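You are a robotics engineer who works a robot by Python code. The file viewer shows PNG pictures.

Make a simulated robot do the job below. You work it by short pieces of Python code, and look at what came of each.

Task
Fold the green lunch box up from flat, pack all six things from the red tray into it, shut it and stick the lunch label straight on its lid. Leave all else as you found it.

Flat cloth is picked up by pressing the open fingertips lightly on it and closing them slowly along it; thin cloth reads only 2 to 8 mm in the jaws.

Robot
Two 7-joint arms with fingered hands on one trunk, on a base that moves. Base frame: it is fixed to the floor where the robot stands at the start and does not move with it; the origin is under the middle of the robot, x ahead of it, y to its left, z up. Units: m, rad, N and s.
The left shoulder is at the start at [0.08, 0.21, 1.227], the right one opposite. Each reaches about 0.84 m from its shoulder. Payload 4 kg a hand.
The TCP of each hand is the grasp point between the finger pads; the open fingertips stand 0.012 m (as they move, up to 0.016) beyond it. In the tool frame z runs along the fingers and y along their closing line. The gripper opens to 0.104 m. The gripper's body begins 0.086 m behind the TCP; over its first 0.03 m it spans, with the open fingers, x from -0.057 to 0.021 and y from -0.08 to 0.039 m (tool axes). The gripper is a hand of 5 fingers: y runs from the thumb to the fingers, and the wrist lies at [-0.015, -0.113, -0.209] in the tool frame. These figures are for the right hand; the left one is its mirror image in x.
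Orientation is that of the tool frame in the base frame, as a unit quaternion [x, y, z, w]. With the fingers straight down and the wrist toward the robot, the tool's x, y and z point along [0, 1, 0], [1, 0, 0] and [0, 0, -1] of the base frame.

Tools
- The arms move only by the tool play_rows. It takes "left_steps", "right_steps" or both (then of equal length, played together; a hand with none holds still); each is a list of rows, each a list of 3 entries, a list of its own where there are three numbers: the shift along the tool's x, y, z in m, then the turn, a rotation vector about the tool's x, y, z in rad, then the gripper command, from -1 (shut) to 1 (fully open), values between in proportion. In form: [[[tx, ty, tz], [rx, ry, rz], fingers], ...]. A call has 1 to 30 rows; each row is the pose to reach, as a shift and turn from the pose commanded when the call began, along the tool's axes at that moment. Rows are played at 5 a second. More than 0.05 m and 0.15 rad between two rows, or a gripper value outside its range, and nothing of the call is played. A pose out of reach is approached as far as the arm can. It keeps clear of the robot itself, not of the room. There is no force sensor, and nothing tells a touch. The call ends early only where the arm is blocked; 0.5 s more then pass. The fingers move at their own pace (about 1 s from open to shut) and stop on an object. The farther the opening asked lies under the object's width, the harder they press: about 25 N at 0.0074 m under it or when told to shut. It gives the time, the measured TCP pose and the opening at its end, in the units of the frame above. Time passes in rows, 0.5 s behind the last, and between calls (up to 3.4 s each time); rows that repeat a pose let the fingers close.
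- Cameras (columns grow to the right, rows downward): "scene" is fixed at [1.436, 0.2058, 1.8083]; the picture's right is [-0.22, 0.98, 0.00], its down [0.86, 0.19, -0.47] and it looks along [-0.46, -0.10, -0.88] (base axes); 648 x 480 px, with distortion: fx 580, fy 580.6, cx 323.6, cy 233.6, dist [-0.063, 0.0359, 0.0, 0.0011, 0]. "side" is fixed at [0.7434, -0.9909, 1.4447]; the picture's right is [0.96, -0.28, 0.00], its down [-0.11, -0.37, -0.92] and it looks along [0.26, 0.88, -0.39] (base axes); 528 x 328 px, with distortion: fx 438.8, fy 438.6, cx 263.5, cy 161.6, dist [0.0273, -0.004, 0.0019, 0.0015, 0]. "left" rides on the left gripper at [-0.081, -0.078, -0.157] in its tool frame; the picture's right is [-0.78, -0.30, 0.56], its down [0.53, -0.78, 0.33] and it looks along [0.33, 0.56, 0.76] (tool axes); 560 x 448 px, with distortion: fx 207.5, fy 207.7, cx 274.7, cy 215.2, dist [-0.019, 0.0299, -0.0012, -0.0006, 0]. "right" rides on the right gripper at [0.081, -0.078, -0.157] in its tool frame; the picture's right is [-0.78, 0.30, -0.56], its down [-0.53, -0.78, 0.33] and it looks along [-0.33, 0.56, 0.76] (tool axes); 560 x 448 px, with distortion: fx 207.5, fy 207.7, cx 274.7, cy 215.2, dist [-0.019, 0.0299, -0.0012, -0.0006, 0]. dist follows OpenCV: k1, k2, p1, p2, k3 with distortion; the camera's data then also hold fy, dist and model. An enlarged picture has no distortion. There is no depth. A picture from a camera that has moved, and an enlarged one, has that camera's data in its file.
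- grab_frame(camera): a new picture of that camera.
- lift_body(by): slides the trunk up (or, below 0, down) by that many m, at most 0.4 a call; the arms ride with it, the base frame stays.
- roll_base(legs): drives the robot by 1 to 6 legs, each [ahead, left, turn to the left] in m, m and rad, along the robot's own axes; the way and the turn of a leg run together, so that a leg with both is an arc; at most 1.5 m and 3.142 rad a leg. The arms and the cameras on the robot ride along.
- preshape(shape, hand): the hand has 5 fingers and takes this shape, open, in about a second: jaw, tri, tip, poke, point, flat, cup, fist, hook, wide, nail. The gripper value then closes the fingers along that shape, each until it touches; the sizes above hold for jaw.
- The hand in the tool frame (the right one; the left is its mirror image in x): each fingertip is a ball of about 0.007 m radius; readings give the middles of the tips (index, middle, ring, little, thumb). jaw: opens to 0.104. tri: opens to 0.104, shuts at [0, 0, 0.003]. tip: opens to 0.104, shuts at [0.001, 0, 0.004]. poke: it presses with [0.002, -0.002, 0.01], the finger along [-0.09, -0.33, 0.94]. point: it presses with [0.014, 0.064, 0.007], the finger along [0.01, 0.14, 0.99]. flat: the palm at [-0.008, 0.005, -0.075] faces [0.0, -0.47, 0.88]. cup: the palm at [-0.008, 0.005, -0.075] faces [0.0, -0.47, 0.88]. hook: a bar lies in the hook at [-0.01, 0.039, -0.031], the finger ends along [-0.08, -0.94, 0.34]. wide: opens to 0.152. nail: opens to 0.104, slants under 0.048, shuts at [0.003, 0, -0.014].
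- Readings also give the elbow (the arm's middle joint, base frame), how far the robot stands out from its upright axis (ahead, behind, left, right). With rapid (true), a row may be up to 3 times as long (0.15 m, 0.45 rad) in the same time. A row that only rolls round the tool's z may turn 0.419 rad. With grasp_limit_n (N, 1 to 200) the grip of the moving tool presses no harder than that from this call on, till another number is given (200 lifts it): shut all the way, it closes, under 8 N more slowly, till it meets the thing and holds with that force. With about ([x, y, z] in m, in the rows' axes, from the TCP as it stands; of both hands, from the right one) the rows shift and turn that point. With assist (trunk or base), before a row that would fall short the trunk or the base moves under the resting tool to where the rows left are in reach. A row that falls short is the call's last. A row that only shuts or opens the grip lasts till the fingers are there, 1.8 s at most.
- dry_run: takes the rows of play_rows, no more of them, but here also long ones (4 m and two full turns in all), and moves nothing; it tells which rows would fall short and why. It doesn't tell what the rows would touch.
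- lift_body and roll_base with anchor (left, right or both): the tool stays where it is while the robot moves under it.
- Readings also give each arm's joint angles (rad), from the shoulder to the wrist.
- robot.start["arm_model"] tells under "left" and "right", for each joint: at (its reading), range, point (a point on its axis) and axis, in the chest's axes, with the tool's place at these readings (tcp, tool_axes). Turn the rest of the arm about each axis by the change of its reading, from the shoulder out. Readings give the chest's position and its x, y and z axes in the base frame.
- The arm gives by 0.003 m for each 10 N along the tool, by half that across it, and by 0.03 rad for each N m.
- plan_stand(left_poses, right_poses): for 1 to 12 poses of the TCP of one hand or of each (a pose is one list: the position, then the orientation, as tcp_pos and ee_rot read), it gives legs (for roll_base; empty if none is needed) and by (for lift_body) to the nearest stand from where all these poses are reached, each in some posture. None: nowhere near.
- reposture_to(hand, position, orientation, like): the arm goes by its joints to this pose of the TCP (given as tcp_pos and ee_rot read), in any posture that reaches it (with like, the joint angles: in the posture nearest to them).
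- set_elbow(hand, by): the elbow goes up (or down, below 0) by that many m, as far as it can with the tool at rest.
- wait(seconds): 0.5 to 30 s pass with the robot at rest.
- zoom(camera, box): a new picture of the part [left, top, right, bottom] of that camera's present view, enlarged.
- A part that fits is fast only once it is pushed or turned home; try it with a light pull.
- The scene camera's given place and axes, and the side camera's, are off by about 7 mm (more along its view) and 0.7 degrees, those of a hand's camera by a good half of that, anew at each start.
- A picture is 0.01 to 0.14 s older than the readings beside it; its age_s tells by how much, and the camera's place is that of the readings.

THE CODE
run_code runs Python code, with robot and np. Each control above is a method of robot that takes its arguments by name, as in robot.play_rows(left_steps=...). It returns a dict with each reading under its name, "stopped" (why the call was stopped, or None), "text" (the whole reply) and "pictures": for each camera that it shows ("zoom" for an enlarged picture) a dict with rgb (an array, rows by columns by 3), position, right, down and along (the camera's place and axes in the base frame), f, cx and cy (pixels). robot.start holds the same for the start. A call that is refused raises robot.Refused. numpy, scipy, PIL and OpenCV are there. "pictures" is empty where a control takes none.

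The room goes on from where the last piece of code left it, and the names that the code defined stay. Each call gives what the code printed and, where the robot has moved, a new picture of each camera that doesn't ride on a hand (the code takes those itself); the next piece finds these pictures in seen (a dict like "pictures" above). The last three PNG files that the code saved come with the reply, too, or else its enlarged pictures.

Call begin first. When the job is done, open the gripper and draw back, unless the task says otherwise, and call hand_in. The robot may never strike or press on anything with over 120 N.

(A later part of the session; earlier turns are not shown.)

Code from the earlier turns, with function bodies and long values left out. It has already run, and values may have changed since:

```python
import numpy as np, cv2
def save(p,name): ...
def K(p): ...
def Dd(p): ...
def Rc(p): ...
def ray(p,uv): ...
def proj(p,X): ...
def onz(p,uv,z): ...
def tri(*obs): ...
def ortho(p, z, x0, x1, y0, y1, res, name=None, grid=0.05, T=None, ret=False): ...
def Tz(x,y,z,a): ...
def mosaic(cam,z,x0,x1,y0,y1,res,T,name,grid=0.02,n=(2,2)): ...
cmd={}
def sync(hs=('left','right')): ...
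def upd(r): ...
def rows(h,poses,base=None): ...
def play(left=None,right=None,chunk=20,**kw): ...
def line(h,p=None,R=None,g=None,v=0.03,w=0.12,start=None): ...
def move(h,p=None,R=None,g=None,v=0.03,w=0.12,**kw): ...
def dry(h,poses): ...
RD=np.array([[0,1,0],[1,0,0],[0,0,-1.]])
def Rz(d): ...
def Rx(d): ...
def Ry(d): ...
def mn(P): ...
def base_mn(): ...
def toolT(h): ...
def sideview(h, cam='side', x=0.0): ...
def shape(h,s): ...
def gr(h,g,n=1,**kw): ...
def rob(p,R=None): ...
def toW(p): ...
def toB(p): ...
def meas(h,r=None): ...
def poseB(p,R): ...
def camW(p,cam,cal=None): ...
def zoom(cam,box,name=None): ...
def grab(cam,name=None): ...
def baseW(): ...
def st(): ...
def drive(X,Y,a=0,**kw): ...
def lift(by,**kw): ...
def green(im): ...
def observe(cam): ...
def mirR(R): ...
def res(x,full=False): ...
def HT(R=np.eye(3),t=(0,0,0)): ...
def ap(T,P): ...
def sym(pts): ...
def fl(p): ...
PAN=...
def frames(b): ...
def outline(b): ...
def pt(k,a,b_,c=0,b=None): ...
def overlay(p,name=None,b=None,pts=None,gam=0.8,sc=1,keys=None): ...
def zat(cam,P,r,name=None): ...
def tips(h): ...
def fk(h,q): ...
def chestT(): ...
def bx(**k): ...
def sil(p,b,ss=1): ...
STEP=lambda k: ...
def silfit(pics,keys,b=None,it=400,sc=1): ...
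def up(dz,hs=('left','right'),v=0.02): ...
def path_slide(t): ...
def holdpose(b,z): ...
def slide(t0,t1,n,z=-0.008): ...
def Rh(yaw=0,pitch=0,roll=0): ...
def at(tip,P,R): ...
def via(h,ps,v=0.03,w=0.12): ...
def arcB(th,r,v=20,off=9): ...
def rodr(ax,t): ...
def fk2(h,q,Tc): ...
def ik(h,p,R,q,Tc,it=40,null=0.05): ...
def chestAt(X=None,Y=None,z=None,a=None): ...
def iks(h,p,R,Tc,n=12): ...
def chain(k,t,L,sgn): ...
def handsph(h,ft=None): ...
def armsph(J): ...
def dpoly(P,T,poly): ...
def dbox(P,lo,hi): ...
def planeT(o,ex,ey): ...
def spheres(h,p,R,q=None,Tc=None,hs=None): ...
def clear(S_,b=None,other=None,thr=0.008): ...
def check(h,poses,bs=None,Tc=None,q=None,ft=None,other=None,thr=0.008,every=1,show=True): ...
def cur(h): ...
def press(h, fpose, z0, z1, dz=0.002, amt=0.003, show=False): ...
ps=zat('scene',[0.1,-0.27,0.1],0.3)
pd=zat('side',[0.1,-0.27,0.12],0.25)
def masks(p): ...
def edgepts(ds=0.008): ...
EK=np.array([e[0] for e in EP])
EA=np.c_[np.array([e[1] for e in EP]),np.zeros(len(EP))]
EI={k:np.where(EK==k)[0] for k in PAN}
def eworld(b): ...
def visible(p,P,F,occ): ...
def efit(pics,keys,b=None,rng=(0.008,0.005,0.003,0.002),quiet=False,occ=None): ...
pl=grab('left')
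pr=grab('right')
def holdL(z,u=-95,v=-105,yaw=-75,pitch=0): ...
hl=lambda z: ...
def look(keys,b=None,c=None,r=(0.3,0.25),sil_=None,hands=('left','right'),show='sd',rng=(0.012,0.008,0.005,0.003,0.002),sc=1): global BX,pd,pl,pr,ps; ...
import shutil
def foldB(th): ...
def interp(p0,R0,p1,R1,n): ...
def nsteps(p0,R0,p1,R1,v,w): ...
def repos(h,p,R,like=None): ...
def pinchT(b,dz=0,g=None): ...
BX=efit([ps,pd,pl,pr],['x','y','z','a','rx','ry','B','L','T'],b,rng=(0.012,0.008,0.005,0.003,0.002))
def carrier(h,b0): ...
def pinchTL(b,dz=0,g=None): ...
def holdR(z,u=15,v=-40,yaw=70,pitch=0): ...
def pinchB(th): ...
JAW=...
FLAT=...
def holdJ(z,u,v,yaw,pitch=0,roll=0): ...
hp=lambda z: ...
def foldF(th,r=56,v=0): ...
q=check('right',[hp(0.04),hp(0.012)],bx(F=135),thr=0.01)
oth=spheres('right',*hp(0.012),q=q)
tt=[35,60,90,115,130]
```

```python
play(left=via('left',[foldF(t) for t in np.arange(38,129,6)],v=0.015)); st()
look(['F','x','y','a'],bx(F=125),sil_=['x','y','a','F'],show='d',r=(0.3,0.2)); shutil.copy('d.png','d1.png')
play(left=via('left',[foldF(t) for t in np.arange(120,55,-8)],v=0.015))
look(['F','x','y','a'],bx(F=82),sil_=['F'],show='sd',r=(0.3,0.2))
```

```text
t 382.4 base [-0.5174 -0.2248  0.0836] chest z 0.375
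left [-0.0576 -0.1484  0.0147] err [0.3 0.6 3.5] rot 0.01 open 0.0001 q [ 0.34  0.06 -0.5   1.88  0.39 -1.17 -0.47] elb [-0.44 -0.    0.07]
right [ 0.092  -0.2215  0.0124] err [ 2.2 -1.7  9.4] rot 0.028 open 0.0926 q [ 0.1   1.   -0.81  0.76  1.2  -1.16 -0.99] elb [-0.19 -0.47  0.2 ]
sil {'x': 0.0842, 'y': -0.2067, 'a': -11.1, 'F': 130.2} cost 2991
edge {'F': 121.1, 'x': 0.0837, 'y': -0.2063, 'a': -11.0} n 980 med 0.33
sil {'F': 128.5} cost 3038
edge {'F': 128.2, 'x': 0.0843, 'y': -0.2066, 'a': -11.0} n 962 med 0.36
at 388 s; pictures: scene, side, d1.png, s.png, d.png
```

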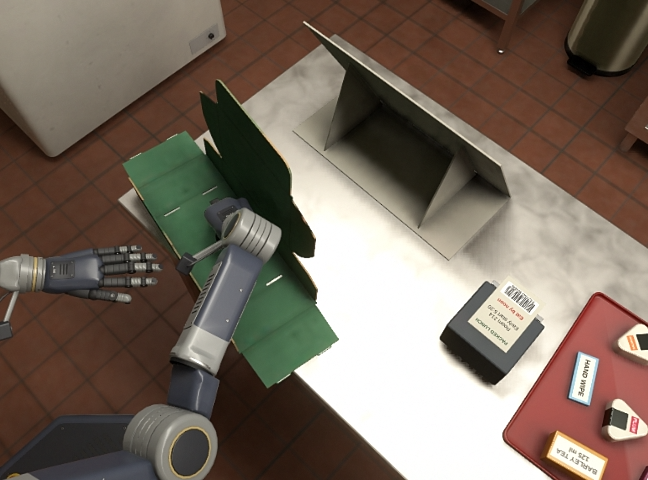

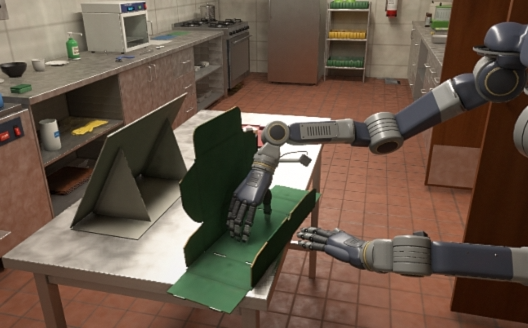

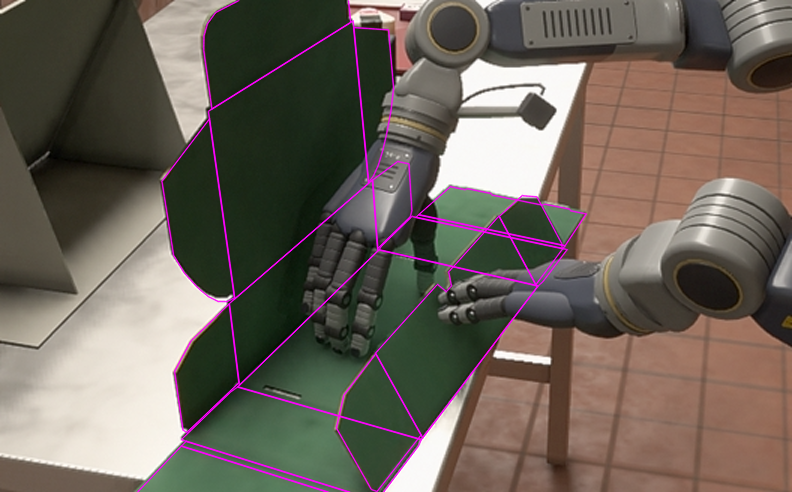

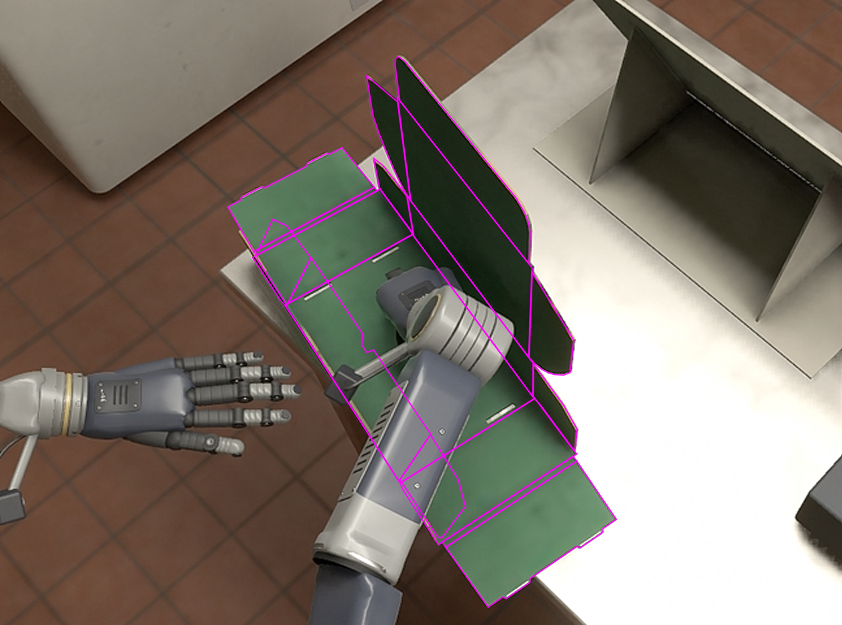

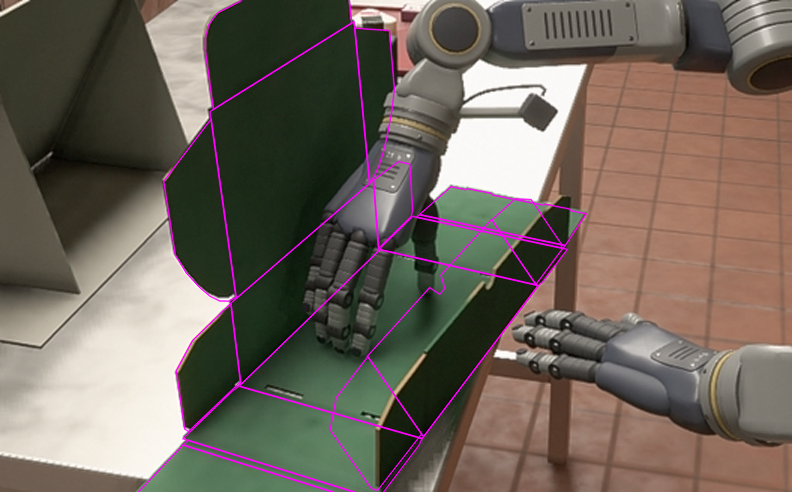

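```python
def desc(k):
    out=[k]
    for c,v in PAN.items():
        if v[0]==k: out+=desc(c)
    return out
def prep(p):
    if 'grad' not in p:
        im=np.sqrt(cv2.GaussianBlur(p['rgb'],(0,0),1.0).astype(np.float32))
        p['grad']=(cv2.Sobel(im,cv2.CV_32F,1,0)/4,cv2.Sobel(im,cv2.CV_32F,0,1)/4)
    return p['grad']
def escore(pics,b,sel,occ):
    P,T,F=eworld(b); P=P[sel];T=T[sel]; tot=0;cnt=0
    for p in pics:
        gx,gy=prep(p); H,W=gx.shape[:2]; i=np.where(visible(p,P,F,occ))[0]
        if len(i)==0: continue
        uv=proj(p,P[i]); t=proj(p,P[i]+T[i]*0.001)-uv; L=np.linalg.norm(t,axis=1); t/=L[:,None]+1e-9; n=np.c_[-t[:,1],t[:,0]]
        ok=(uv>4).all(1)&(uv[:,0]<W-5)&(uv[:,1]<H-5); uv=uv[ok];n=n[ok];t=t[ok];L=L[ok]; g=0
        for o in(-1.5,0,1.5):
            u=np.round(uv+n*o).astype(int); a=gx[u[:,1],u[:,0]];c=gy[u[:,1],u[:,0]]
            g=np.maximum(g,np.linalg.norm(a*n[:,:1]+c*n[:,1:],axis=1)-np.linalg.norm(a*t[:,:1]+c*t[:,1:],axis=1))
        w=np.minimum(L,1.5); tot+=(np.minimum(g,1.5)*w).sum();cnt+=w.sum()
    return tot/(cnt+20)
def scan(k,lo,hi,step=2,b=None,pics=None,only=True):
    b=dict(b or BX); pics=pics or [ps,pd,pl,pr]; occ=[cur('left'),cur('right')]
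    ks=desc(k) if k in PAN else list(PAN); sel=np.concatenate([EI[c] for c in ks])
    if k in PAN: sel=sel[~((EK[sel]==k)&(np.abs(EA[sel,0])<0.003))]
    A=np.arange(lo,hi+1e-6,step); S_=np.array([escore(pics,{**b,k:a},sel,occ) for a in A]); j=S_.argmax(); b[k]=float(A[j])
    far=np.abs(A-A[j])>4*step; print('scan',k,round(A[j],3),'score %.2f'%S_[j],'next %.2f at %.3g'%(S_[far].max(),A[far][S_[far].argmax()]) if far.any() else ''); return b
def show(s):
    for s_ in s: overlay({'s':ps,'d':pd,'l':pl,'r':pr}[s_],s_+'.png',sc=1.3 if s_=='s' else 1.5)
def refine(keys,rng=(0.004,0.003,0.002)):
    global BX; BX=efit([ps,pd,pl,pr],keys,BX,rng=rng)
BX=scan('F',50,130); refine(['x','y','a','F','B','L','FP','FN']); show('dr')
```

```text
scan F 90.0 score 1.06 next 0.66 at 62
edge {'x': 0.0843, 'y': -0.2066, 'a': -11.0, 'F': 88.5, 'B': 86.4, 'L': -0.6, 'FP': 1.3, 'FN': -1.0} n 1173 med 0.32
at 388 s; pictures: d.png, r.png
```

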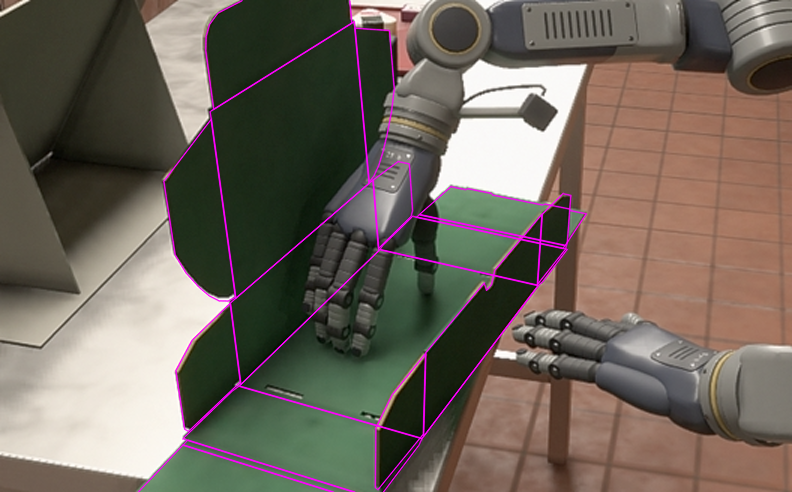

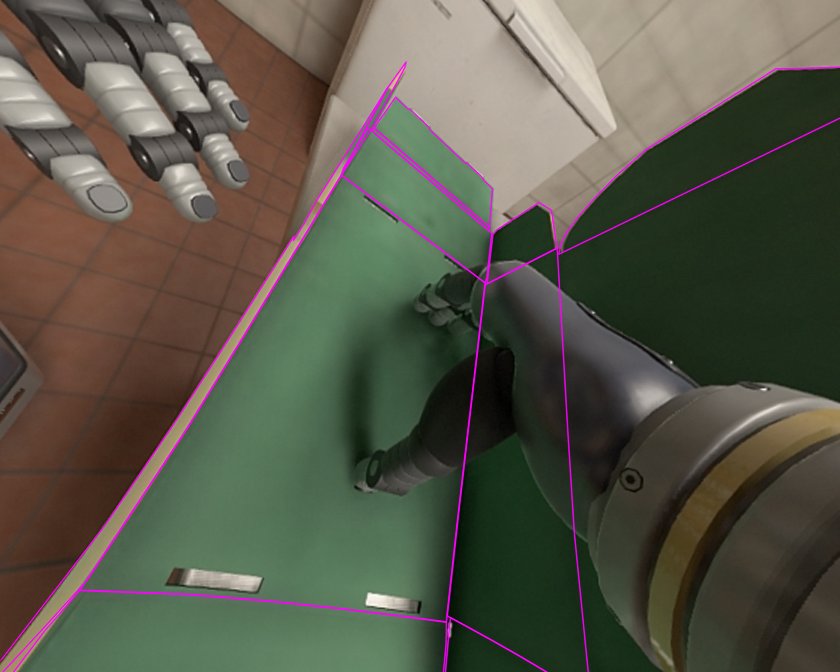

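```python
up(0.03,('right',)); sync()
move('left',cmd['left'][0]+[-0.01,0.06,0.13],Rh(-30,5))
move('right',cmd['right'][0]+[-0.04,-0.06,0.09]); 
shape('left','jaw'); lift(0.15); drive(-0.43,-0.20,0); st()
def earpose(k,th,r=60,hgt=34,yaw=-10,pitch=-33,roll=15,off=9.5):
    h='left' if k[1]=='P' else 'right'; s=1 if k[1]=='P' else -1
    b=bx(**{k:th}); P=pt(k,r,0,-off,b=b); P[2]=hgt/1000
    R=Rz(BX['a'])@Rx(-s*roll)@Rz(s*yaw)@Ry(-pitch)@RD
    return at(JAW[h][0],P,R)
hp=lambda z: holdJ(z,5,-45,85)
q=check('right',[hp(0.12),hp(0.012)],thr=0.01); oth=spheres('right',*hp(0.012),q=q)
tt=[-15,0,30,60,90,110,128]
for k in ('BP','FP'):
    print(k); check('left',[earpose(k,t) for t in tt],[bx(**{k:max(t,0)}) for t in tt],other=oth,thr=0.01)
```

```text
base [-0.4314 -0.2    -0.4893] [0.636, 0.27, 0.296, 0.387]
t 402.3 base [-0.4314 -0.2    -0.4893] chest z 0.524
left [-0.0342 -0.058   0.2614] err [0. 0. 0.] rot 0.0 open 0.0973 q [ 0.44  0.17 -0.43  2.26  0.41 -1.73 -0.3 ] elb [-0.33  0.04  0.23]
right [ 0.1358 -0.2585  0.2735] err [0. 0. 0.] rot 0.0 open 0.0958 q [ 0.36  1.05 -0.84  1.2   1.22 -1.48 -0.76] elb [-0.12 -0.51  0.36]
0 [ 0.081 -0.252  0.12 ]  q [ 0.5  0.7 -1.   1.3  1.1 -1.2 -0.9] elb [-0.2  -0.51  0.29] {}
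1 [ 0.081 -0.252  0.012]  q [ 0.4  0.6 -1.   0.9  1.1 -1.  -1.2] elb [-0.21 -0.48  0.27] {'index-table': 2, 'middle-table': 0, 'ring-table': 4, 'thumb-table': 2, 'index-base': 0, 'middle-base': -2, 'ring-base': 2, 'thumb-base': 0}
BP
0 [ 0.182 -0.024  0.063] IKERR 0.017 q [ 0.1  1.2 -0.4  0.1  0.7 -1.2 -0.5] elb [-0.09  0.04  0.39] {}
1 [ 0.168 -0.017  0.063] IKERR 0.005 q [ 0.1  1.1 -0.4  0.1  0.7 -1.2 -0.5] elb [-0.09  0.04  0.38] {'index-BP': -3, 'middle-BP': 3}
2 [ 0.136 -0.014  0.063]  q [ 0.2  0.9 -0.4  0.5  0.6 -1.4 -0.4] elb [-0.13  0.06  0.33] {'index-BP': -2}
3 [ 0.108 -0.027  0.063]  q [ 0.2  0.8 -0.4  0.7  0.6 -1.4 -0.3] elb [-0.16  0.06  0.3 ] {'index-BP': -1}
4 [ 0.09  -0.053  0.063]  q [ 0.2  0.7 -0.5  0.8  0.6 -1.5 -0.2] elb [-0.17  0.06  0.29] {'index-BP': 1}
5 [ 0.086 -0.074  0.063]  q [ 0.2  0.7 -0.5  0.9  0.6 -1.5 -0.2] elb [-0.17  0.05  0.29] {'index-BP': 2, 'middle-BP': 9}
6 [ 0.089 -0.092  0.063]  q [ 0.1  0.7 -0.5  0.8  0.6 -1.4 -0.2] elb [-0.17  0.05  0.29] {'index-BP': 3, 'middle-BP': 1}
FP
0 [-0.025  0.016  0.063]  q [ 0.5  0.3 -0.4  1.4  0.4 -1.7 -0.4] elb [-0.29  0.06  0.23] {'index-FP': 9, 'middle-FP': -9, 'ring-FP': 6}
1 [-0.009  0.018  0.063]  q [ 0.5  0.4 -0.4  1.3  0.4 -1.7 -0.4] elb [-0.27  0.06  0.24] {'index-FP': -4, 'middle-FP': -7, 'ring-FP': 8}
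2 [0.021 0.009 0.063]  q [ 0.4  0.5 -0.4  1.2  0.5 -1.6 -0.4] elb [-0.24  0.07  0.25] {'index-FP': -1, 'middle-FP': -1}
3 [ 0.042 -0.014  0.063]  q [ 0.3  0.6 -0.4  1.1  0.5 -1.6 -0.3] elb [-0.22  0.07  0.26] {'index-FP': 2, 'middle-FP': 8}
4 [ 0.049 -0.045  0.063]  q [ 0.3  0.6 -0.5  1.1  0.5 -1.5 -0.2] elb [-0.21  0.06  0.26] {'index-FP': 1}
5 [ 0.045 -0.066  0.063]  q [ 0.2  0.6 -0.5  1.1  0.5 -1.5 -0.2] elb [-0.21  0.06  0.26] {'index-FP': 0}
6 [ 0.035 -0.082  0.063]  q [ 0.2  0.5 -0.5  1.1  0.5 -1.5 -0.1] elb [-0.22  0.05  0.26] {'index-FP': -1}
at 402 s; pictures: scene, side
```

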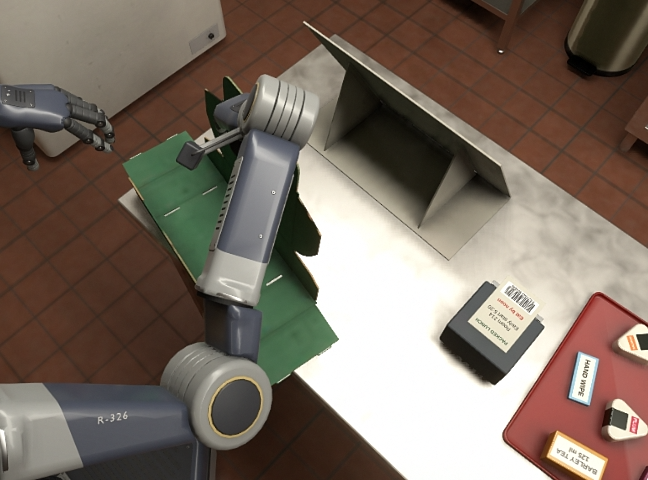

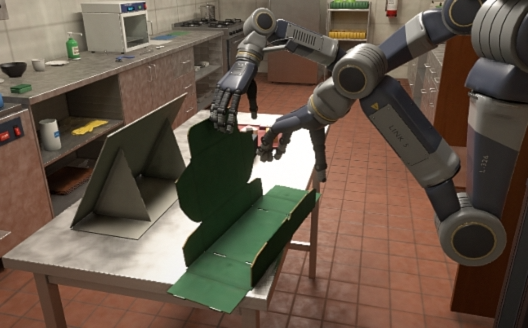

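```python
play(right=via('right',[([0.0,-0.36,0.26],Rh(50))]),left=via('left',[([-0.06,0.04,0.22],Rh(-20,-10))]))
drive(-0.37,-0.18,0)
look(['x','y','a','F','B','L','T'],show='sd'); st()
```

```text
base [-0.37   -0.1758  0.3701] [0.515, 0.27, 0.323, 0.413]
edge {'x': 0.0849, 'y': -0.2063, 'a': -11.0, 'F': 87.1, 'B': 85.3, 'L': -3.7, 'T': 2.7} n 1707 med 0.36
t 408.4 base [-0.37   -0.1758  0.3701] chest z 0.523
left [0.0008 0.0671 0.2202] err [0. 0. 0.] rot 0.0 open 0.0973 q [ 0.58  0.19 -0.31  2.16  0.35 -1.92 -0.43] elb [-0.26  0.06  0.23]
right [ 0.0634 -0.3333  0.2589] err [0. 0. 0.] rot 0.0 open 0.0958 q [ 0.91  0.6  -0.93  1.97  0.93 -1.67 -0.4 ] elb [-0.2  -0.52  0.27]
at 409 s; pictures: scene, side, s.png, d.png
```

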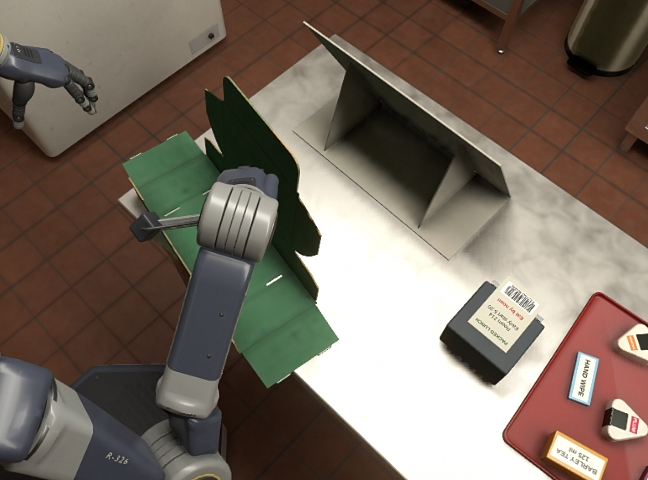

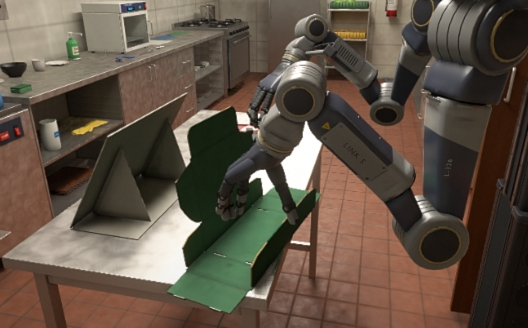

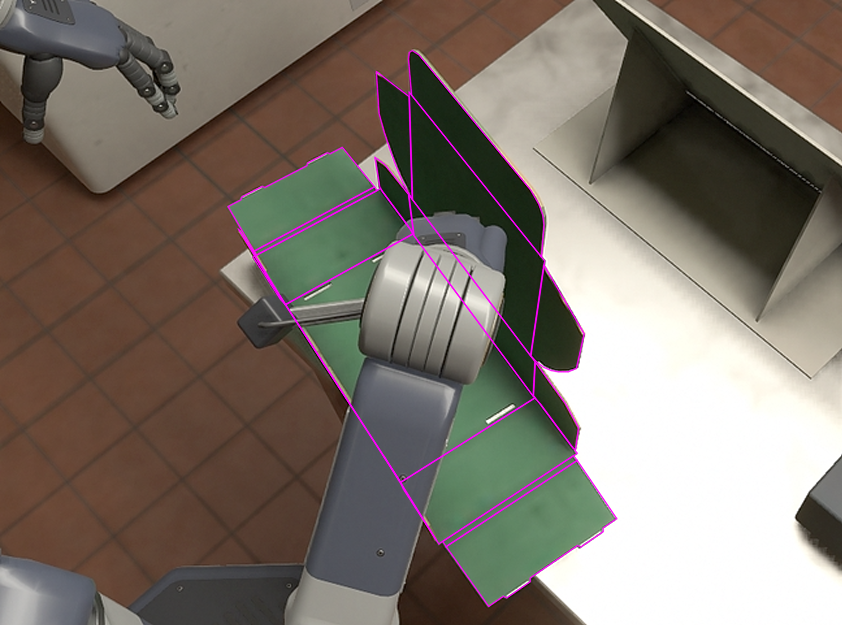

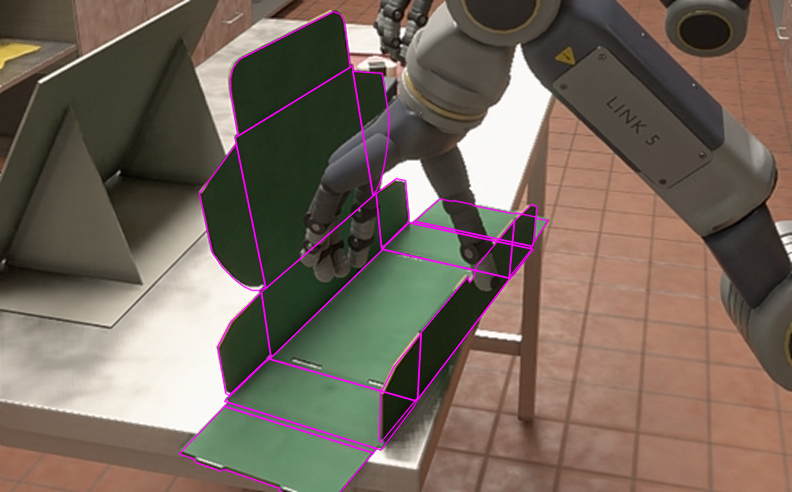

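```python
hp=lambda z: holdJ(z,5,-45,85)
play(right=via('right',[hp(0.2),hp(0.04)])); zR=press('right',hp,0.018,-0.002,dz=0.003,amt=0.005)
ef=lambda t: earpose('FP',t,r=58,hgt=32,pitch=-20,yaw=-15)
tt=[-35,0,30,60,90,110,126]; w0=(ef(-35)[0]+[-0.0,0.03,0.09],ef(0)[1])
check('left',[w0]+[ef(t) for t in tt],[BX]+[bx(FP=max(t,0)) for t in tt],other=cur('right'),thr=0.008); print(dry('left',[w0]+[ef(t) for t in tt]))
```

```text
press right aim 0.006 lag 7.4 tips z [11.4  9.8 13.5 32.7  9. ]
0 [-0.048  0.04   0.139]  q [ 0.6  0.  -0.2  2.   0.5 -1.9 -0.6] elb [-0.31  0.03  0.22] {}
1 [-0.048  0.01   0.049]  q [ 0.5 -0.1 -0.2  1.8  0.4 -1.5 -0.7] elb [-0.35  0.01  0.23] {}
2 [-0.014  0.02   0.049]  q [ 0.5  0.  -0.3  1.7  0.4 -1.5 -0.7] elb [-0.31  0.03  0.22] {'index-FP': -1, 'middle-FP': -7, 'ring-FP': 5}
3 [0.015 0.011 0.049]  q [ 0.5  0.1 -0.3  1.6  0.4 -1.5 -0.6] elb [-0.29  0.04  0.22] {'index-FP': 1, 'middle-FP': -3}
4 [ 0.036 -0.011  0.049]  q [ 0.4  0.2 -0.3  1.5  0.4 -1.5 -0.5] elb [-0.27  0.05  0.22] {'index-FP': 1, 'middle-FP': 7}
5 [ 0.043 -0.041  0.049]  q [ 0.4  0.2 -0.4  1.5  0.4 -1.4 -0.4] elb [-0.27  0.05  0.22] {'index-FP': 1}
6 [ 0.038 -0.061  0.049]  q [ 0.3  0.2 -0.4  1.5  0.4 -1.4 -0.4] elb [-0.27  0.05  0.22] {'index-FP': 0}
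7 [ 0.03  -0.075  0.049]  q [ 0.3  0.1 -0.4  1.5  0.4 -1.4 -0.3] elb [-0.28  0.05  0.22] {'index-FP': 0}
every row is in reach
left fingertips at the last pose, as now bent (base frame): [[0.953, -0.179, 0.882], [0.939, -0.186, 0.877], [0.923, -0.194, 0.876], [0.905, -0.202, 0.891], [1.001, -0.28, 0.913]]
at 419 s; pictures: scene, side
```

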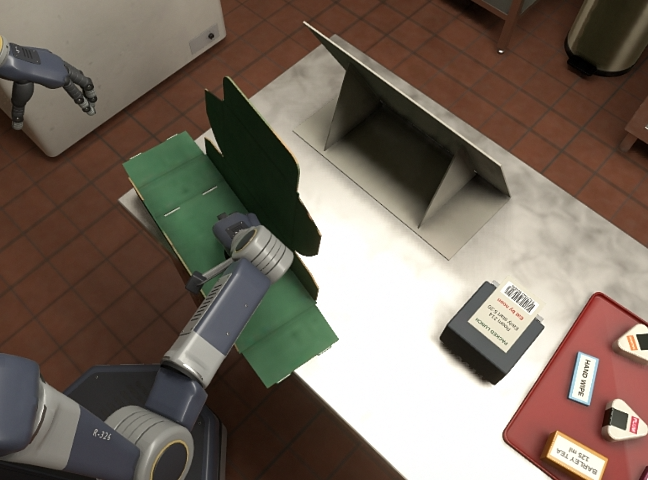

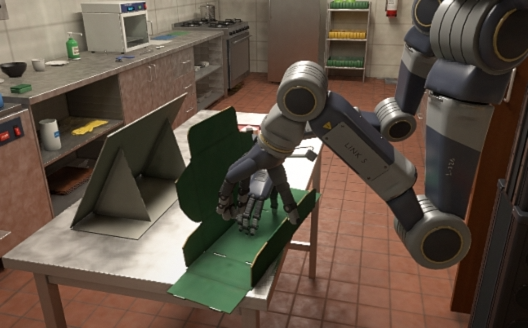

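```python
play(left=via('left',[w0])); sync(['left'])
play(left=via('left',[ef(-35)],v=0.02)+via('left',[ef(t) for t in np.arange(-35,127,7)],v=0.5,w=3)[1:]); st()
look([],show='',r=(0.3,0.2)); BX=scan('FP',80,140); refine(['x','y','a','F','FP']); show('d'); shutil.copy('d.png','d1.png')
play(left=via('left',[ef(t) for t in np.arange(118,50,-10)],v=0.015))
look([],show='',r=(0.3,0.2)); BX=scan('FP',50,130); refine(['x','y','a','F','FP']); show('dr')
```

```text
t 429.4 base [-0.3704 -0.176   0.2555] chest z 0.523
left [ 0.0311 -0.0759  0.0491] err [ 0.8 -0.8  0.4] rot 0.002 open 0.0972 q [ 0.32  0.13 -0.45  1.55  0.4  -1.39 -0.3 ] elb [-0.28  0.05  0.23]
right [ 0.0824 -0.2522  0.0128] err [ 1.1 -0.7  6.8] rot 0.026 open 0.0915 q [ 0.72  0.4  -1.12  1.24  0.98 -1.09 -1.18] elb [-0.22 -0.47  0.24]
scan FP 124.0 score 1.04 next 0.58 at 134
edge {'x': 0.0845, 'y': -0.2062, 'a': -11.0, 'F': 87.5, 'FP': 125.2} n 1089 med 0.19
scan FP 94.0 score 0.98 next 0.67 at 104
edge {'x': 0.084, 'y': -0.2064, 'a': -11.0, 'F': 86.9, 'FP': 92.2} n 1096 med 0.28
at 435 s; pictures: scene, side, d1.png, d.png, r.png
```

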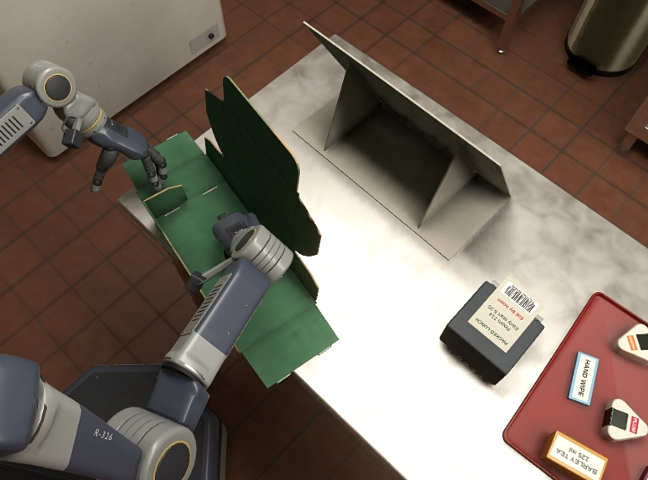

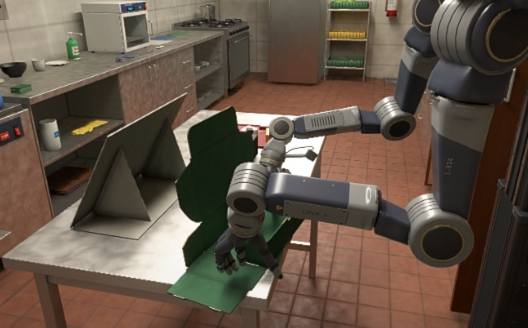

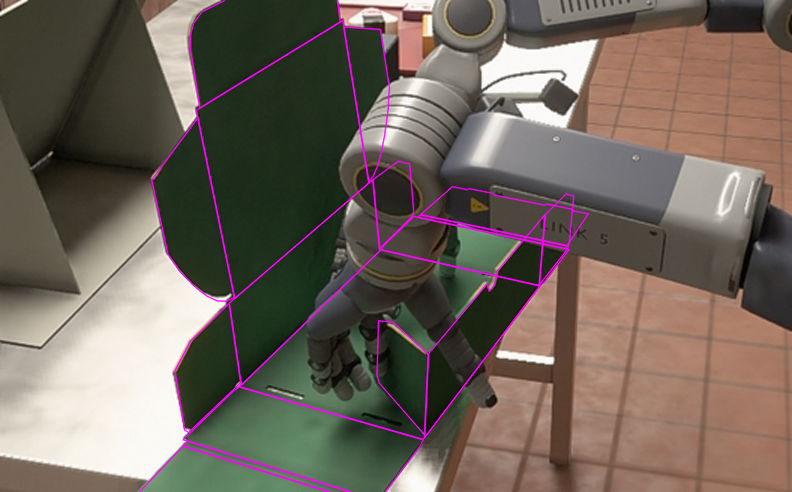

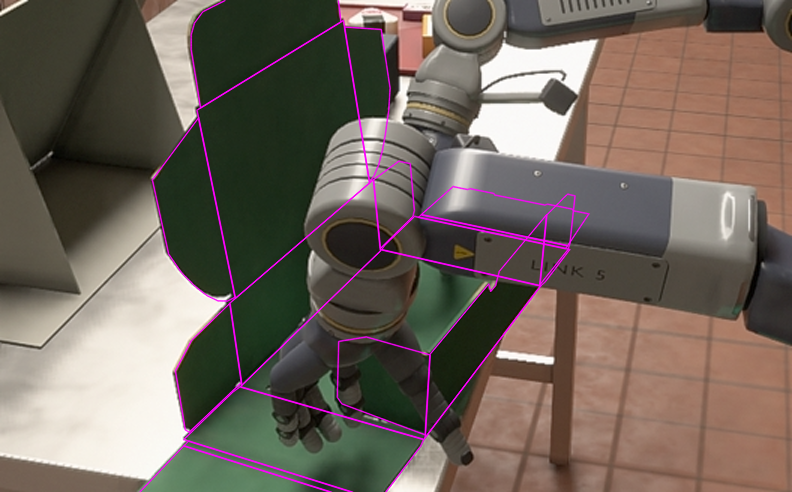

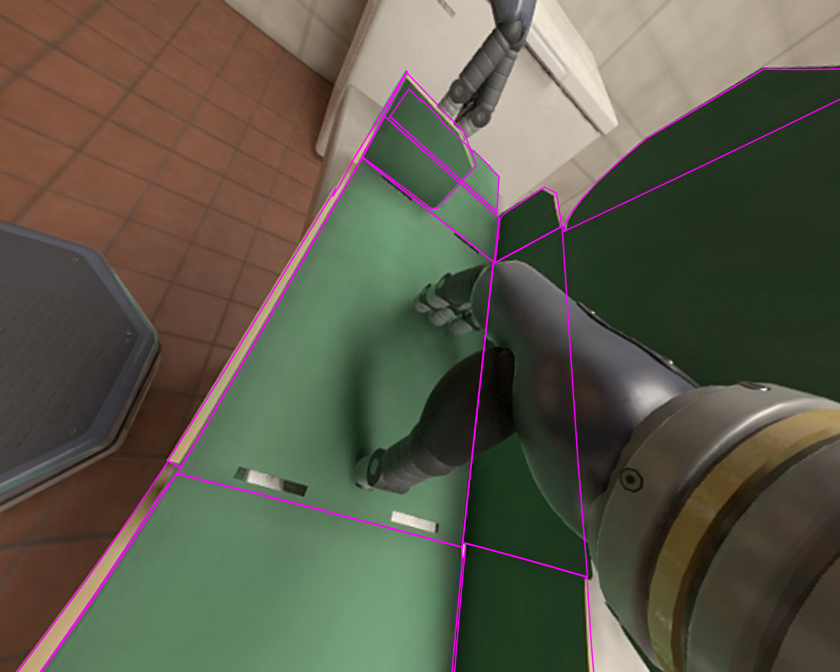

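```python
eb=lambda t,r=58: earpose('BP',t,r=r,hgt=34,pitch=-33,yaw=-10)
w=[(ef(50)[0]+[0,0.05,0.02],eb(0)[1]),eb(-12,100),eb(-14,58)]
tt=[0,30,60,90,105,119]
q=check('left',w,other=cur('right'),thr=0.01)
check('left',[eb(t) for t in tt],[bx(BP=t) for t in tt],q=q,other=cur('right'),thr=0.01); print(dry('left',w+[eb(t) for t in tt]))
```

```text
0 [0.029 0.047 0.069]  q [ 0.5  0.3 -0.3  1.4  0.4 -1.7 -0.5] elb [-0.23  0.08  0.23] {}
1 [0.195 0.015 0.063]  q [ 0.2  1.  -0.3  0.4  0.6 -1.4 -0.4] elb [-0.07  0.08  0.34] {}
2 [ 0.18  -0.025  0.063]  q [ 0.1  0.9 -0.4  0.6  0.6 -1.4 -0.3] elb [-0.08  0.07  0.32] {}
0 [ 0.168 -0.019  0.063]  q [ 0.2  0.8 -0.4  0.7  0.6 -1.4 -0.3] elb [-0.1   0.08  0.3 ] {'index-BP': -4, 'middle-BP': 4}
1 [ 0.137 -0.016  0.063]  q [ 0.2  0.7 -0.4  0.9  0.5 -1.5 -0.3] elb [-0.13  0.08  0.28] {'index-BP': -2}
2 [ 0.11  -0.028  0.063]  q [ 0.2  0.6 -0.4  1.   0.5 -1.5 -0.2] elb [-0.15  0.08  0.26] {'index-BP': 0}
3 [ 0.092 -0.053  0.063]  q [ 0.2  0.5 -0.5  1.1  0.5 -1.5 -0.2] elb [-0.17  0.07  0.26] {'index-BP': 2}
4 [ 0.089 -0.068  0.063]  q [ 0.2  0.5 -0.5  1.1  0.5 -1.5 -0.1] elb [-0.17  0.07  0.26] {'index-BP': 3}
5 [ 0.089 -0.083  0.063]  q [ 0.2  0.5 -0.5  1.1  0.5 -1.5 -0.1] elb [-0.16  0.07  0.26] {'index-BP': 4, 'middle-BP': 6}
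every row is in reach
left fingertips at the last pose, as now bent (base frame): [[0.911, -0.15, 0.884], [0.896, -0.157, 0.878], [0.88, -0.165, 0.876], [0.861, -0.171, 0.89], [0.953, -0.239, 0.94]]
at 437 s; pictures: scene, side
```

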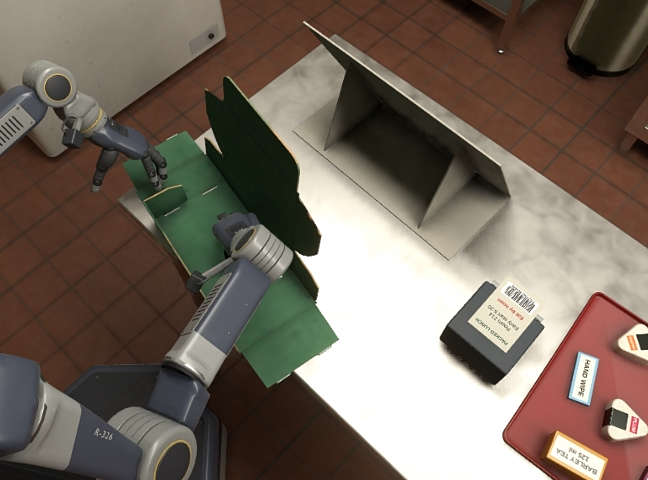

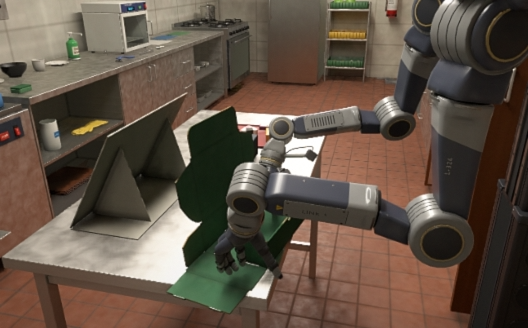

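```python
play(left=via('left',w[:2])); sync(['left'])
play(left=via('left',w[2:],v=0.015)+[eb(t) for t in np.linspace(-8,124,20)]); st()
look([],show='',r=(0.3,0.2)); BX=scan('BP',80,140); refine(['x','y','a','B','L','BP','FP']); show('r'); shutil.copy('r.png','d1.png')
play(left=via('left',[eb(t) for t in np.arange(116,50,-10)],v=0.015))
look([],show='',r=(0.3,0.2)); BX=scan('BP',50,130); refine(['x','y','a','B','L','BP','FP','F']); show('sr')
```

```text
t 446.6 base [-0.3704 -0.176   0.2555] chest z 0.522
left [ 0.0901 -0.0859  0.0619] err [-0.2  1.7 -1.4] rot 0.006 open 0.0954 q [ 0.11  0.52 -0.4   1.15  0.46 -1.54 -0.1 ] elb [-0.17  0.06  0.26]
right [ 0.0826 -0.2518  0.0129] err [ 1.3 -0.4  6.9] rot 0.026 open 0.0928 q [ 0.73  0.4  -1.12  1.24  0.98 -1.09 -1.18] elb [-0.22 -0.47  0.24]
scan BP 122.0 score 0.77 next 0.41 at 112
edge {'x': 0.0841, 'y': -0.2065, 'a': -11.1, 'B': 88.7, 'L': -7.2, 'BP': 123.4, 'FP': 91.9} n 917 med 0.35
scan BP 88.0 score 0.99 next 0.68 at 98
edge {'x': 0.084, 'y': -0.2069, 'a': -11.0, 'B': 89.1, 'L': -6.9, 'BP': 88.5, 'FP': 90.2, 'F': 86.9} n 973 med 0.35
at 451 s; pictures: scene, side, d1.png, s.png, r.png
```

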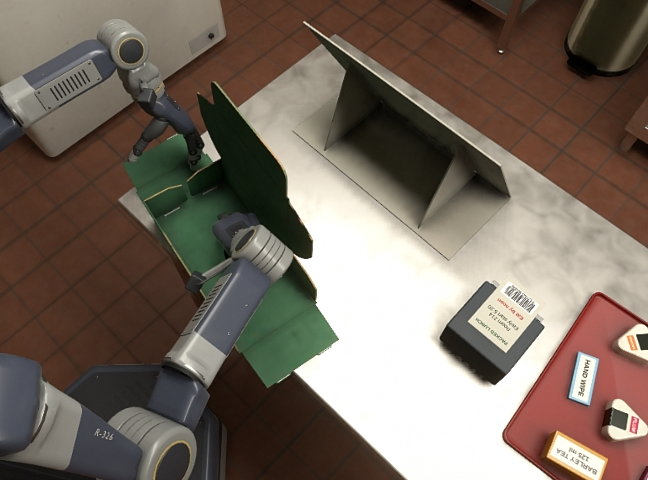

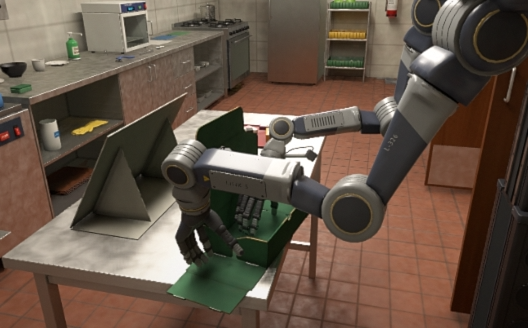

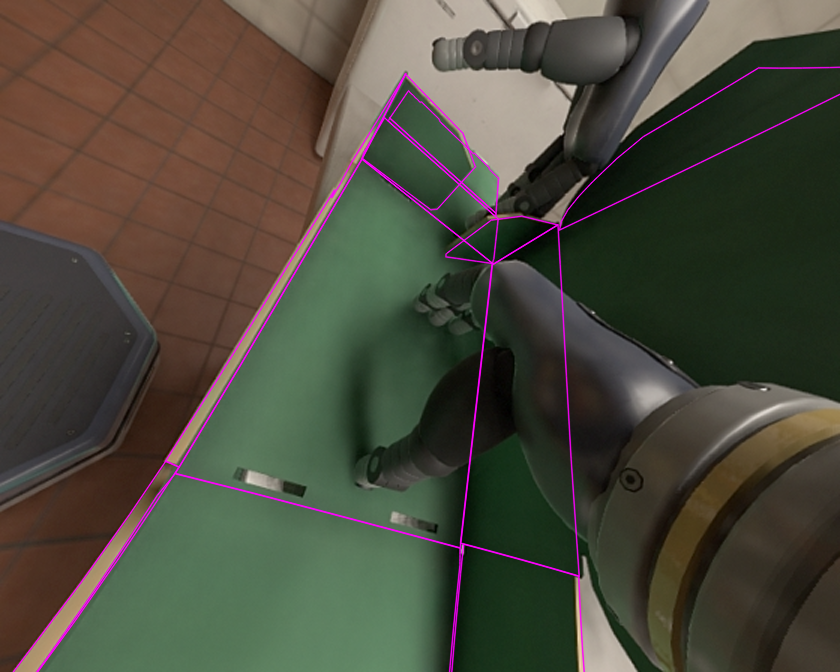

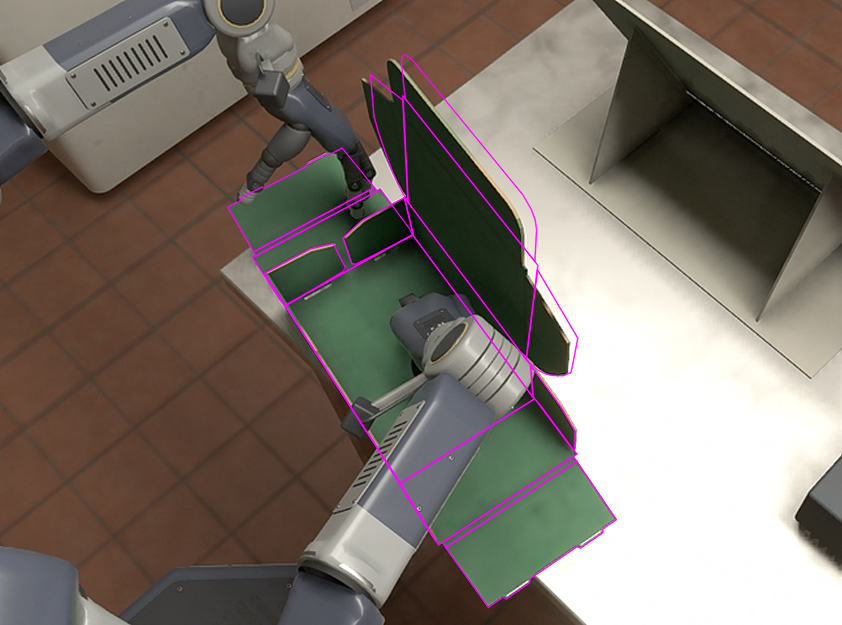

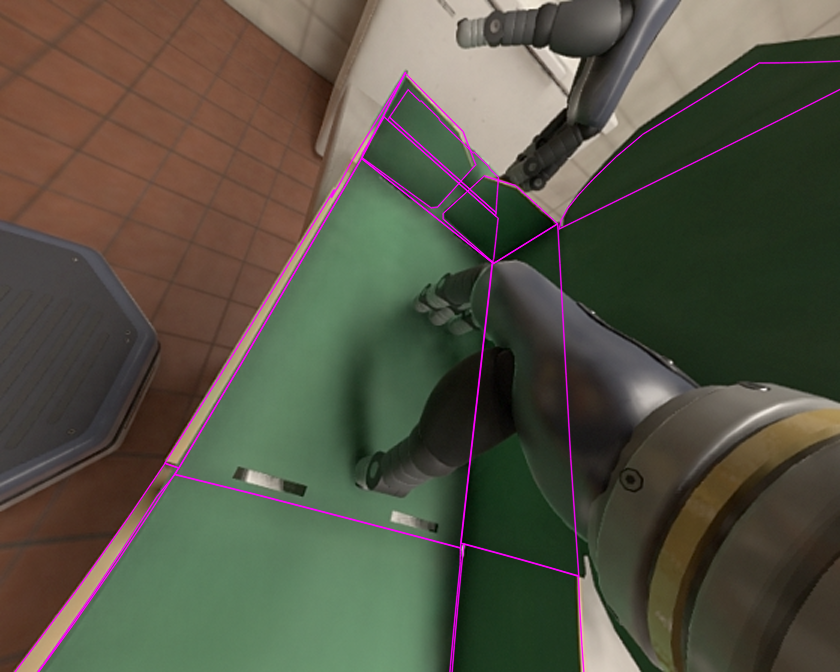

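```python
BX=scan('L',-12,8,1); refine(['B','L','T'])
def jawtips(h,w):
    f=JAW['right'].copy(); d=(0.104-w)/2; f[:4,1]-=d; f[4,1]+=d
    f[3,2]+=0.0075*min(1,d/0.035); f[3,1]+=0.003*min(1,d/0.035)
    return f*([1,1,1] if h=='right' else [-1,1,1])
def gw(w): return float(np.clip(w/0.052-1,-1,1))
def sidepose(sd,th,psi,r,pitch,w,u=-3,off=9.5,yaw=0):
    h='left' if sd=='P' else 'right'; s=1 if sd=='P' else -1
    b=bx(**{'O'+sd:th,'S'+sd:psi/2,'I'+sd:psi/2}); P=pt('I'+sd,r,-s*u,-off,b=b)
    p,R=at(jawtips(h,w)[1],P,Rh(BX['a']-s*(90-yaw),pitch)); return (p,R,gw(w)),b
Tc=chestAt(-0.33,-0.11,0.40,0)
hp=lambda z: holdJ(z,0,-50,80)
o=iks('right',*hp(0.012),Tc,6); o.sort(key=lambda a:-a[0]); print([(a,np.round(q,1),np.round(e,2)) for a,q,e in o[:3]])
q=check('right',[hp(0.012)],Tc=Tc,thr=0.002); oth=spheres('right',*hp(0.012),q=q,Tc=Tc)
L1=[sidepose('P',t,0,52,p_,0.104,u=-15,yaw=15) for t,p_ in ((-12,50),(0,50),(20,48),(45,42),(70,35),(90,28))]
check('left',[a for a,b in L1],[b if b['OP']>0 else BX for a,b in L1],Tc=Tc,other=oth,thr=0.006)
```

```text
scan L -3.0 score 0.65 next 0.35 at -11
edge {'B': 88.8, 'L': -2.4, 'T': 2.3} n 1044 med 0.32
[(0.67, array([ 1.2,  1. , -1.8,  1.8,  1.4, -0.9, -0.7]), array([-0.18, -0.56,  0.24])), (0.51, array([ 1.1,  1.2, -2. ,  1.8, -1.6,  0.7,  2.5]), array([-0.14, -0.58,  0.31])), (0.46, array([ 1.1,  0.3, -1.1,  1.8,  0.9, -1.5, -1. ]), array([-0.23, -0.4 ,  0.11]))]
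0 [ 0.074 -0.256  0.012]  q [ 1.1  0.3 -1.1  1.8  0.9 -1.5 -1. ] elb [-0.23 -0.4   0.11] {'index-table': 2, 'middle-table': 1, 'index-base': 0, 'middle-base': -1, 'ring-base': 2, 'thumb-base': 2}
0 [ 0.103  0.082 -0.078]  q [ 0.6  0.7 -0.3  0.1  1.5 -1.9 -2.4] elb [-0.1   0.2   0.16] {'middle-IP': 2}
1 [ 0.104  0.086 -0.051]  q [ 0.6  0.6 -0.3  0.4  1.5 -1.9 -2.2] elb [-0.13  0.2   0.14] {'index-IP': -10, 'middle-IP': -7, 'ring-IP': -7, 'little-IP': 0}
2 [ 0.103  0.083 -0.003]  q [ 0.7  0.5 -0.4  0.8  1.6 -1.9 -1.9] elb [-0.16  0.19  0.13] {'index-IP': -3, 'middle-IP': -8, 'ring-IP': -5, 'little-IP': 3}
3 [0.098 0.06  0.052]  q [ 0.8  0.4 -0.4  1.2  1.5 -1.9 -1.7] elb [-0.18  0.18  0.12] {'index-IP': -3, 'middle-IP': -6, 'ring-IP': 2}
4 [0.088 0.019 0.092]  q [ 0.7  0.4 -0.4  1.5  1.4 -1.8 -1.4] elb [-0.19  0.16  0.11] {'index-IP': -4, 'middle-IP': 0, 'ring-IP': 4}
5 [ 0.08  -0.022  0.11 ]  q [ 0.5  0.3 -0.4  1.7  1.3 -1.8 -1.2] elb [-0.19  0.15  0.11] {'index-IP': -4, 'middle-IP': 1, 'ring-IP': 6}
at 451 s; pictures: none, as the robot has not moved
```

```python
play(left=via('left',[(cmd['left'][0]+[-0.02,0.08,0.05],cmd['left'][1]),([0.02,0.14,0.22],Rh(-45,10))]),right=via('right',[hp(0.10),hp(0.2)]))
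drive(-0.36,-0.13,0); lift(-0.11); st()
look(['x','y','a'],show='')
play(right=via('right',[hp(0.10),hp(0.04)])); zR=press('right',hp,0.018,-0.002,dz=0.003,amt=0.006)
L1=[sidepose('P',t,0,52,p_,0.104,u=-30,yaw=y_,off=12) for t,p_,y_ in ((-14,48,35),(0,48,35),(20,46,32),(45,40,25),(70,33,18),(88,28,10))]
a0=L1[0][0]; w=[(a0[0]+[-0.02,0.05,0.12],a0[1]),(a0[0]+[-0.02,0.05,0],a0[1])]
q=check('left',w,other=cur('right'))
check('left',[a for a,b in L1],[b if b['OP']>0 else BX for a,b in L1],q=q,other=cur('right'),thr=0.006); print(dry('left',w+[a for a,b in L1]))
```

```text
base [-0.3623 -0.1335  0.1409] [0.517, 0.27, 0.493, 0.392]
t 459.9 base [-0.3623 -0.1337  0.1409] chest z 0.412
left [0.0329 0.1864 0.1084] err [0. 0. 0.] rot 0.0 open 0.0984 q [ 0.87  0.3  -0.1   1.83  0.93 -1.93 -1.13] elb [-0.24  0.13  0.12]
right [ 0.0845 -0.2116  0.0901] err [0. 0. 0.] rot 0.0 open 0.0964 q [ 0.72  0.58 -1.02  1.74  0.96 -1.5  -0.65] elb [-0.18 -0.45  0.15]
edge {'x': 0.0843, 'y': -0.2062, 'a': -11.0} n 1332 med 0.44
press right aim 0.006 lag 6.1 tips z [12.4 10.3 14.8 33.7 10.8]
0 [0.055 0.127 0.036]  q [ 0.8  0.3 -0.   1.1  1.4 -1.9 -1.8] elb [-0.24  0.13  0.12] {}
1 [ 0.055  0.127 -0.084]  q [ 0.7  0.5  0.2  0.5  1.1 -1.8 -2.3] elb [-0.19  0.16  0.14] {}
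0 [ 0.075  0.077 -0.084]  q [ 0.5  0.4  0.3  0.6  1.2 -1.8 -2.2] elb [-0.2   0.12  0.13] {'middle-IP': 1}
1 [ 0.076  0.084 -0.052]  q [ 0.5  0.3  0.3  0.8  1.2 -1.8 -2.1] elb [-0.21  0.12  0.12] {'index-IP': -9, 'middle-IP': -9, 'ring-IP': -8}
2 [ 0.076  0.083 -0.004]  q [ 0.5  0.3  0.2  1.   1.3 -1.8 -1.9] elb [-0.22  0.12  0.12] {'index-IP': -5, 'middle-IP': -9, 'ring-IP': -2}
3 [0.075 0.064 0.052]  q [ 0.6  0.3 -0.   1.2  1.3 -1.9 -1.7] elb [-0.22  0.12  0.12] {'index-IP': -3, 'middle-IP': -5, 'ring-IP': 5}
4 [0.072 0.025 0.093]  q [ 0.5  0.4 -0.2  1.4  1.3 -1.9 -1.5] elb [-0.21  0.13  0.13] {'index-IP': -3, 'middle-IP': 2}
5 [ 0.071 -0.01   0.109]  q [ 0.5  0.5 -0.3  1.4  1.3 -1.9 -1.4] elb [-0.19  0.14  0.13] {'index-IP': 0, 'middle-IP': 3}
every row is in reach
left fingertips at the last pose, as now bent (base frame): [[0.939, -0.224, 0.984], [0.924, -0.214, 0.983], [0.909, -0.205, 0.987], [0.89, -0.207, 1.002], [0.877, -0.309, 0.93]]
at 467 s; pictures: scene, side, 806_zoom.png, 808_zoom.png
```

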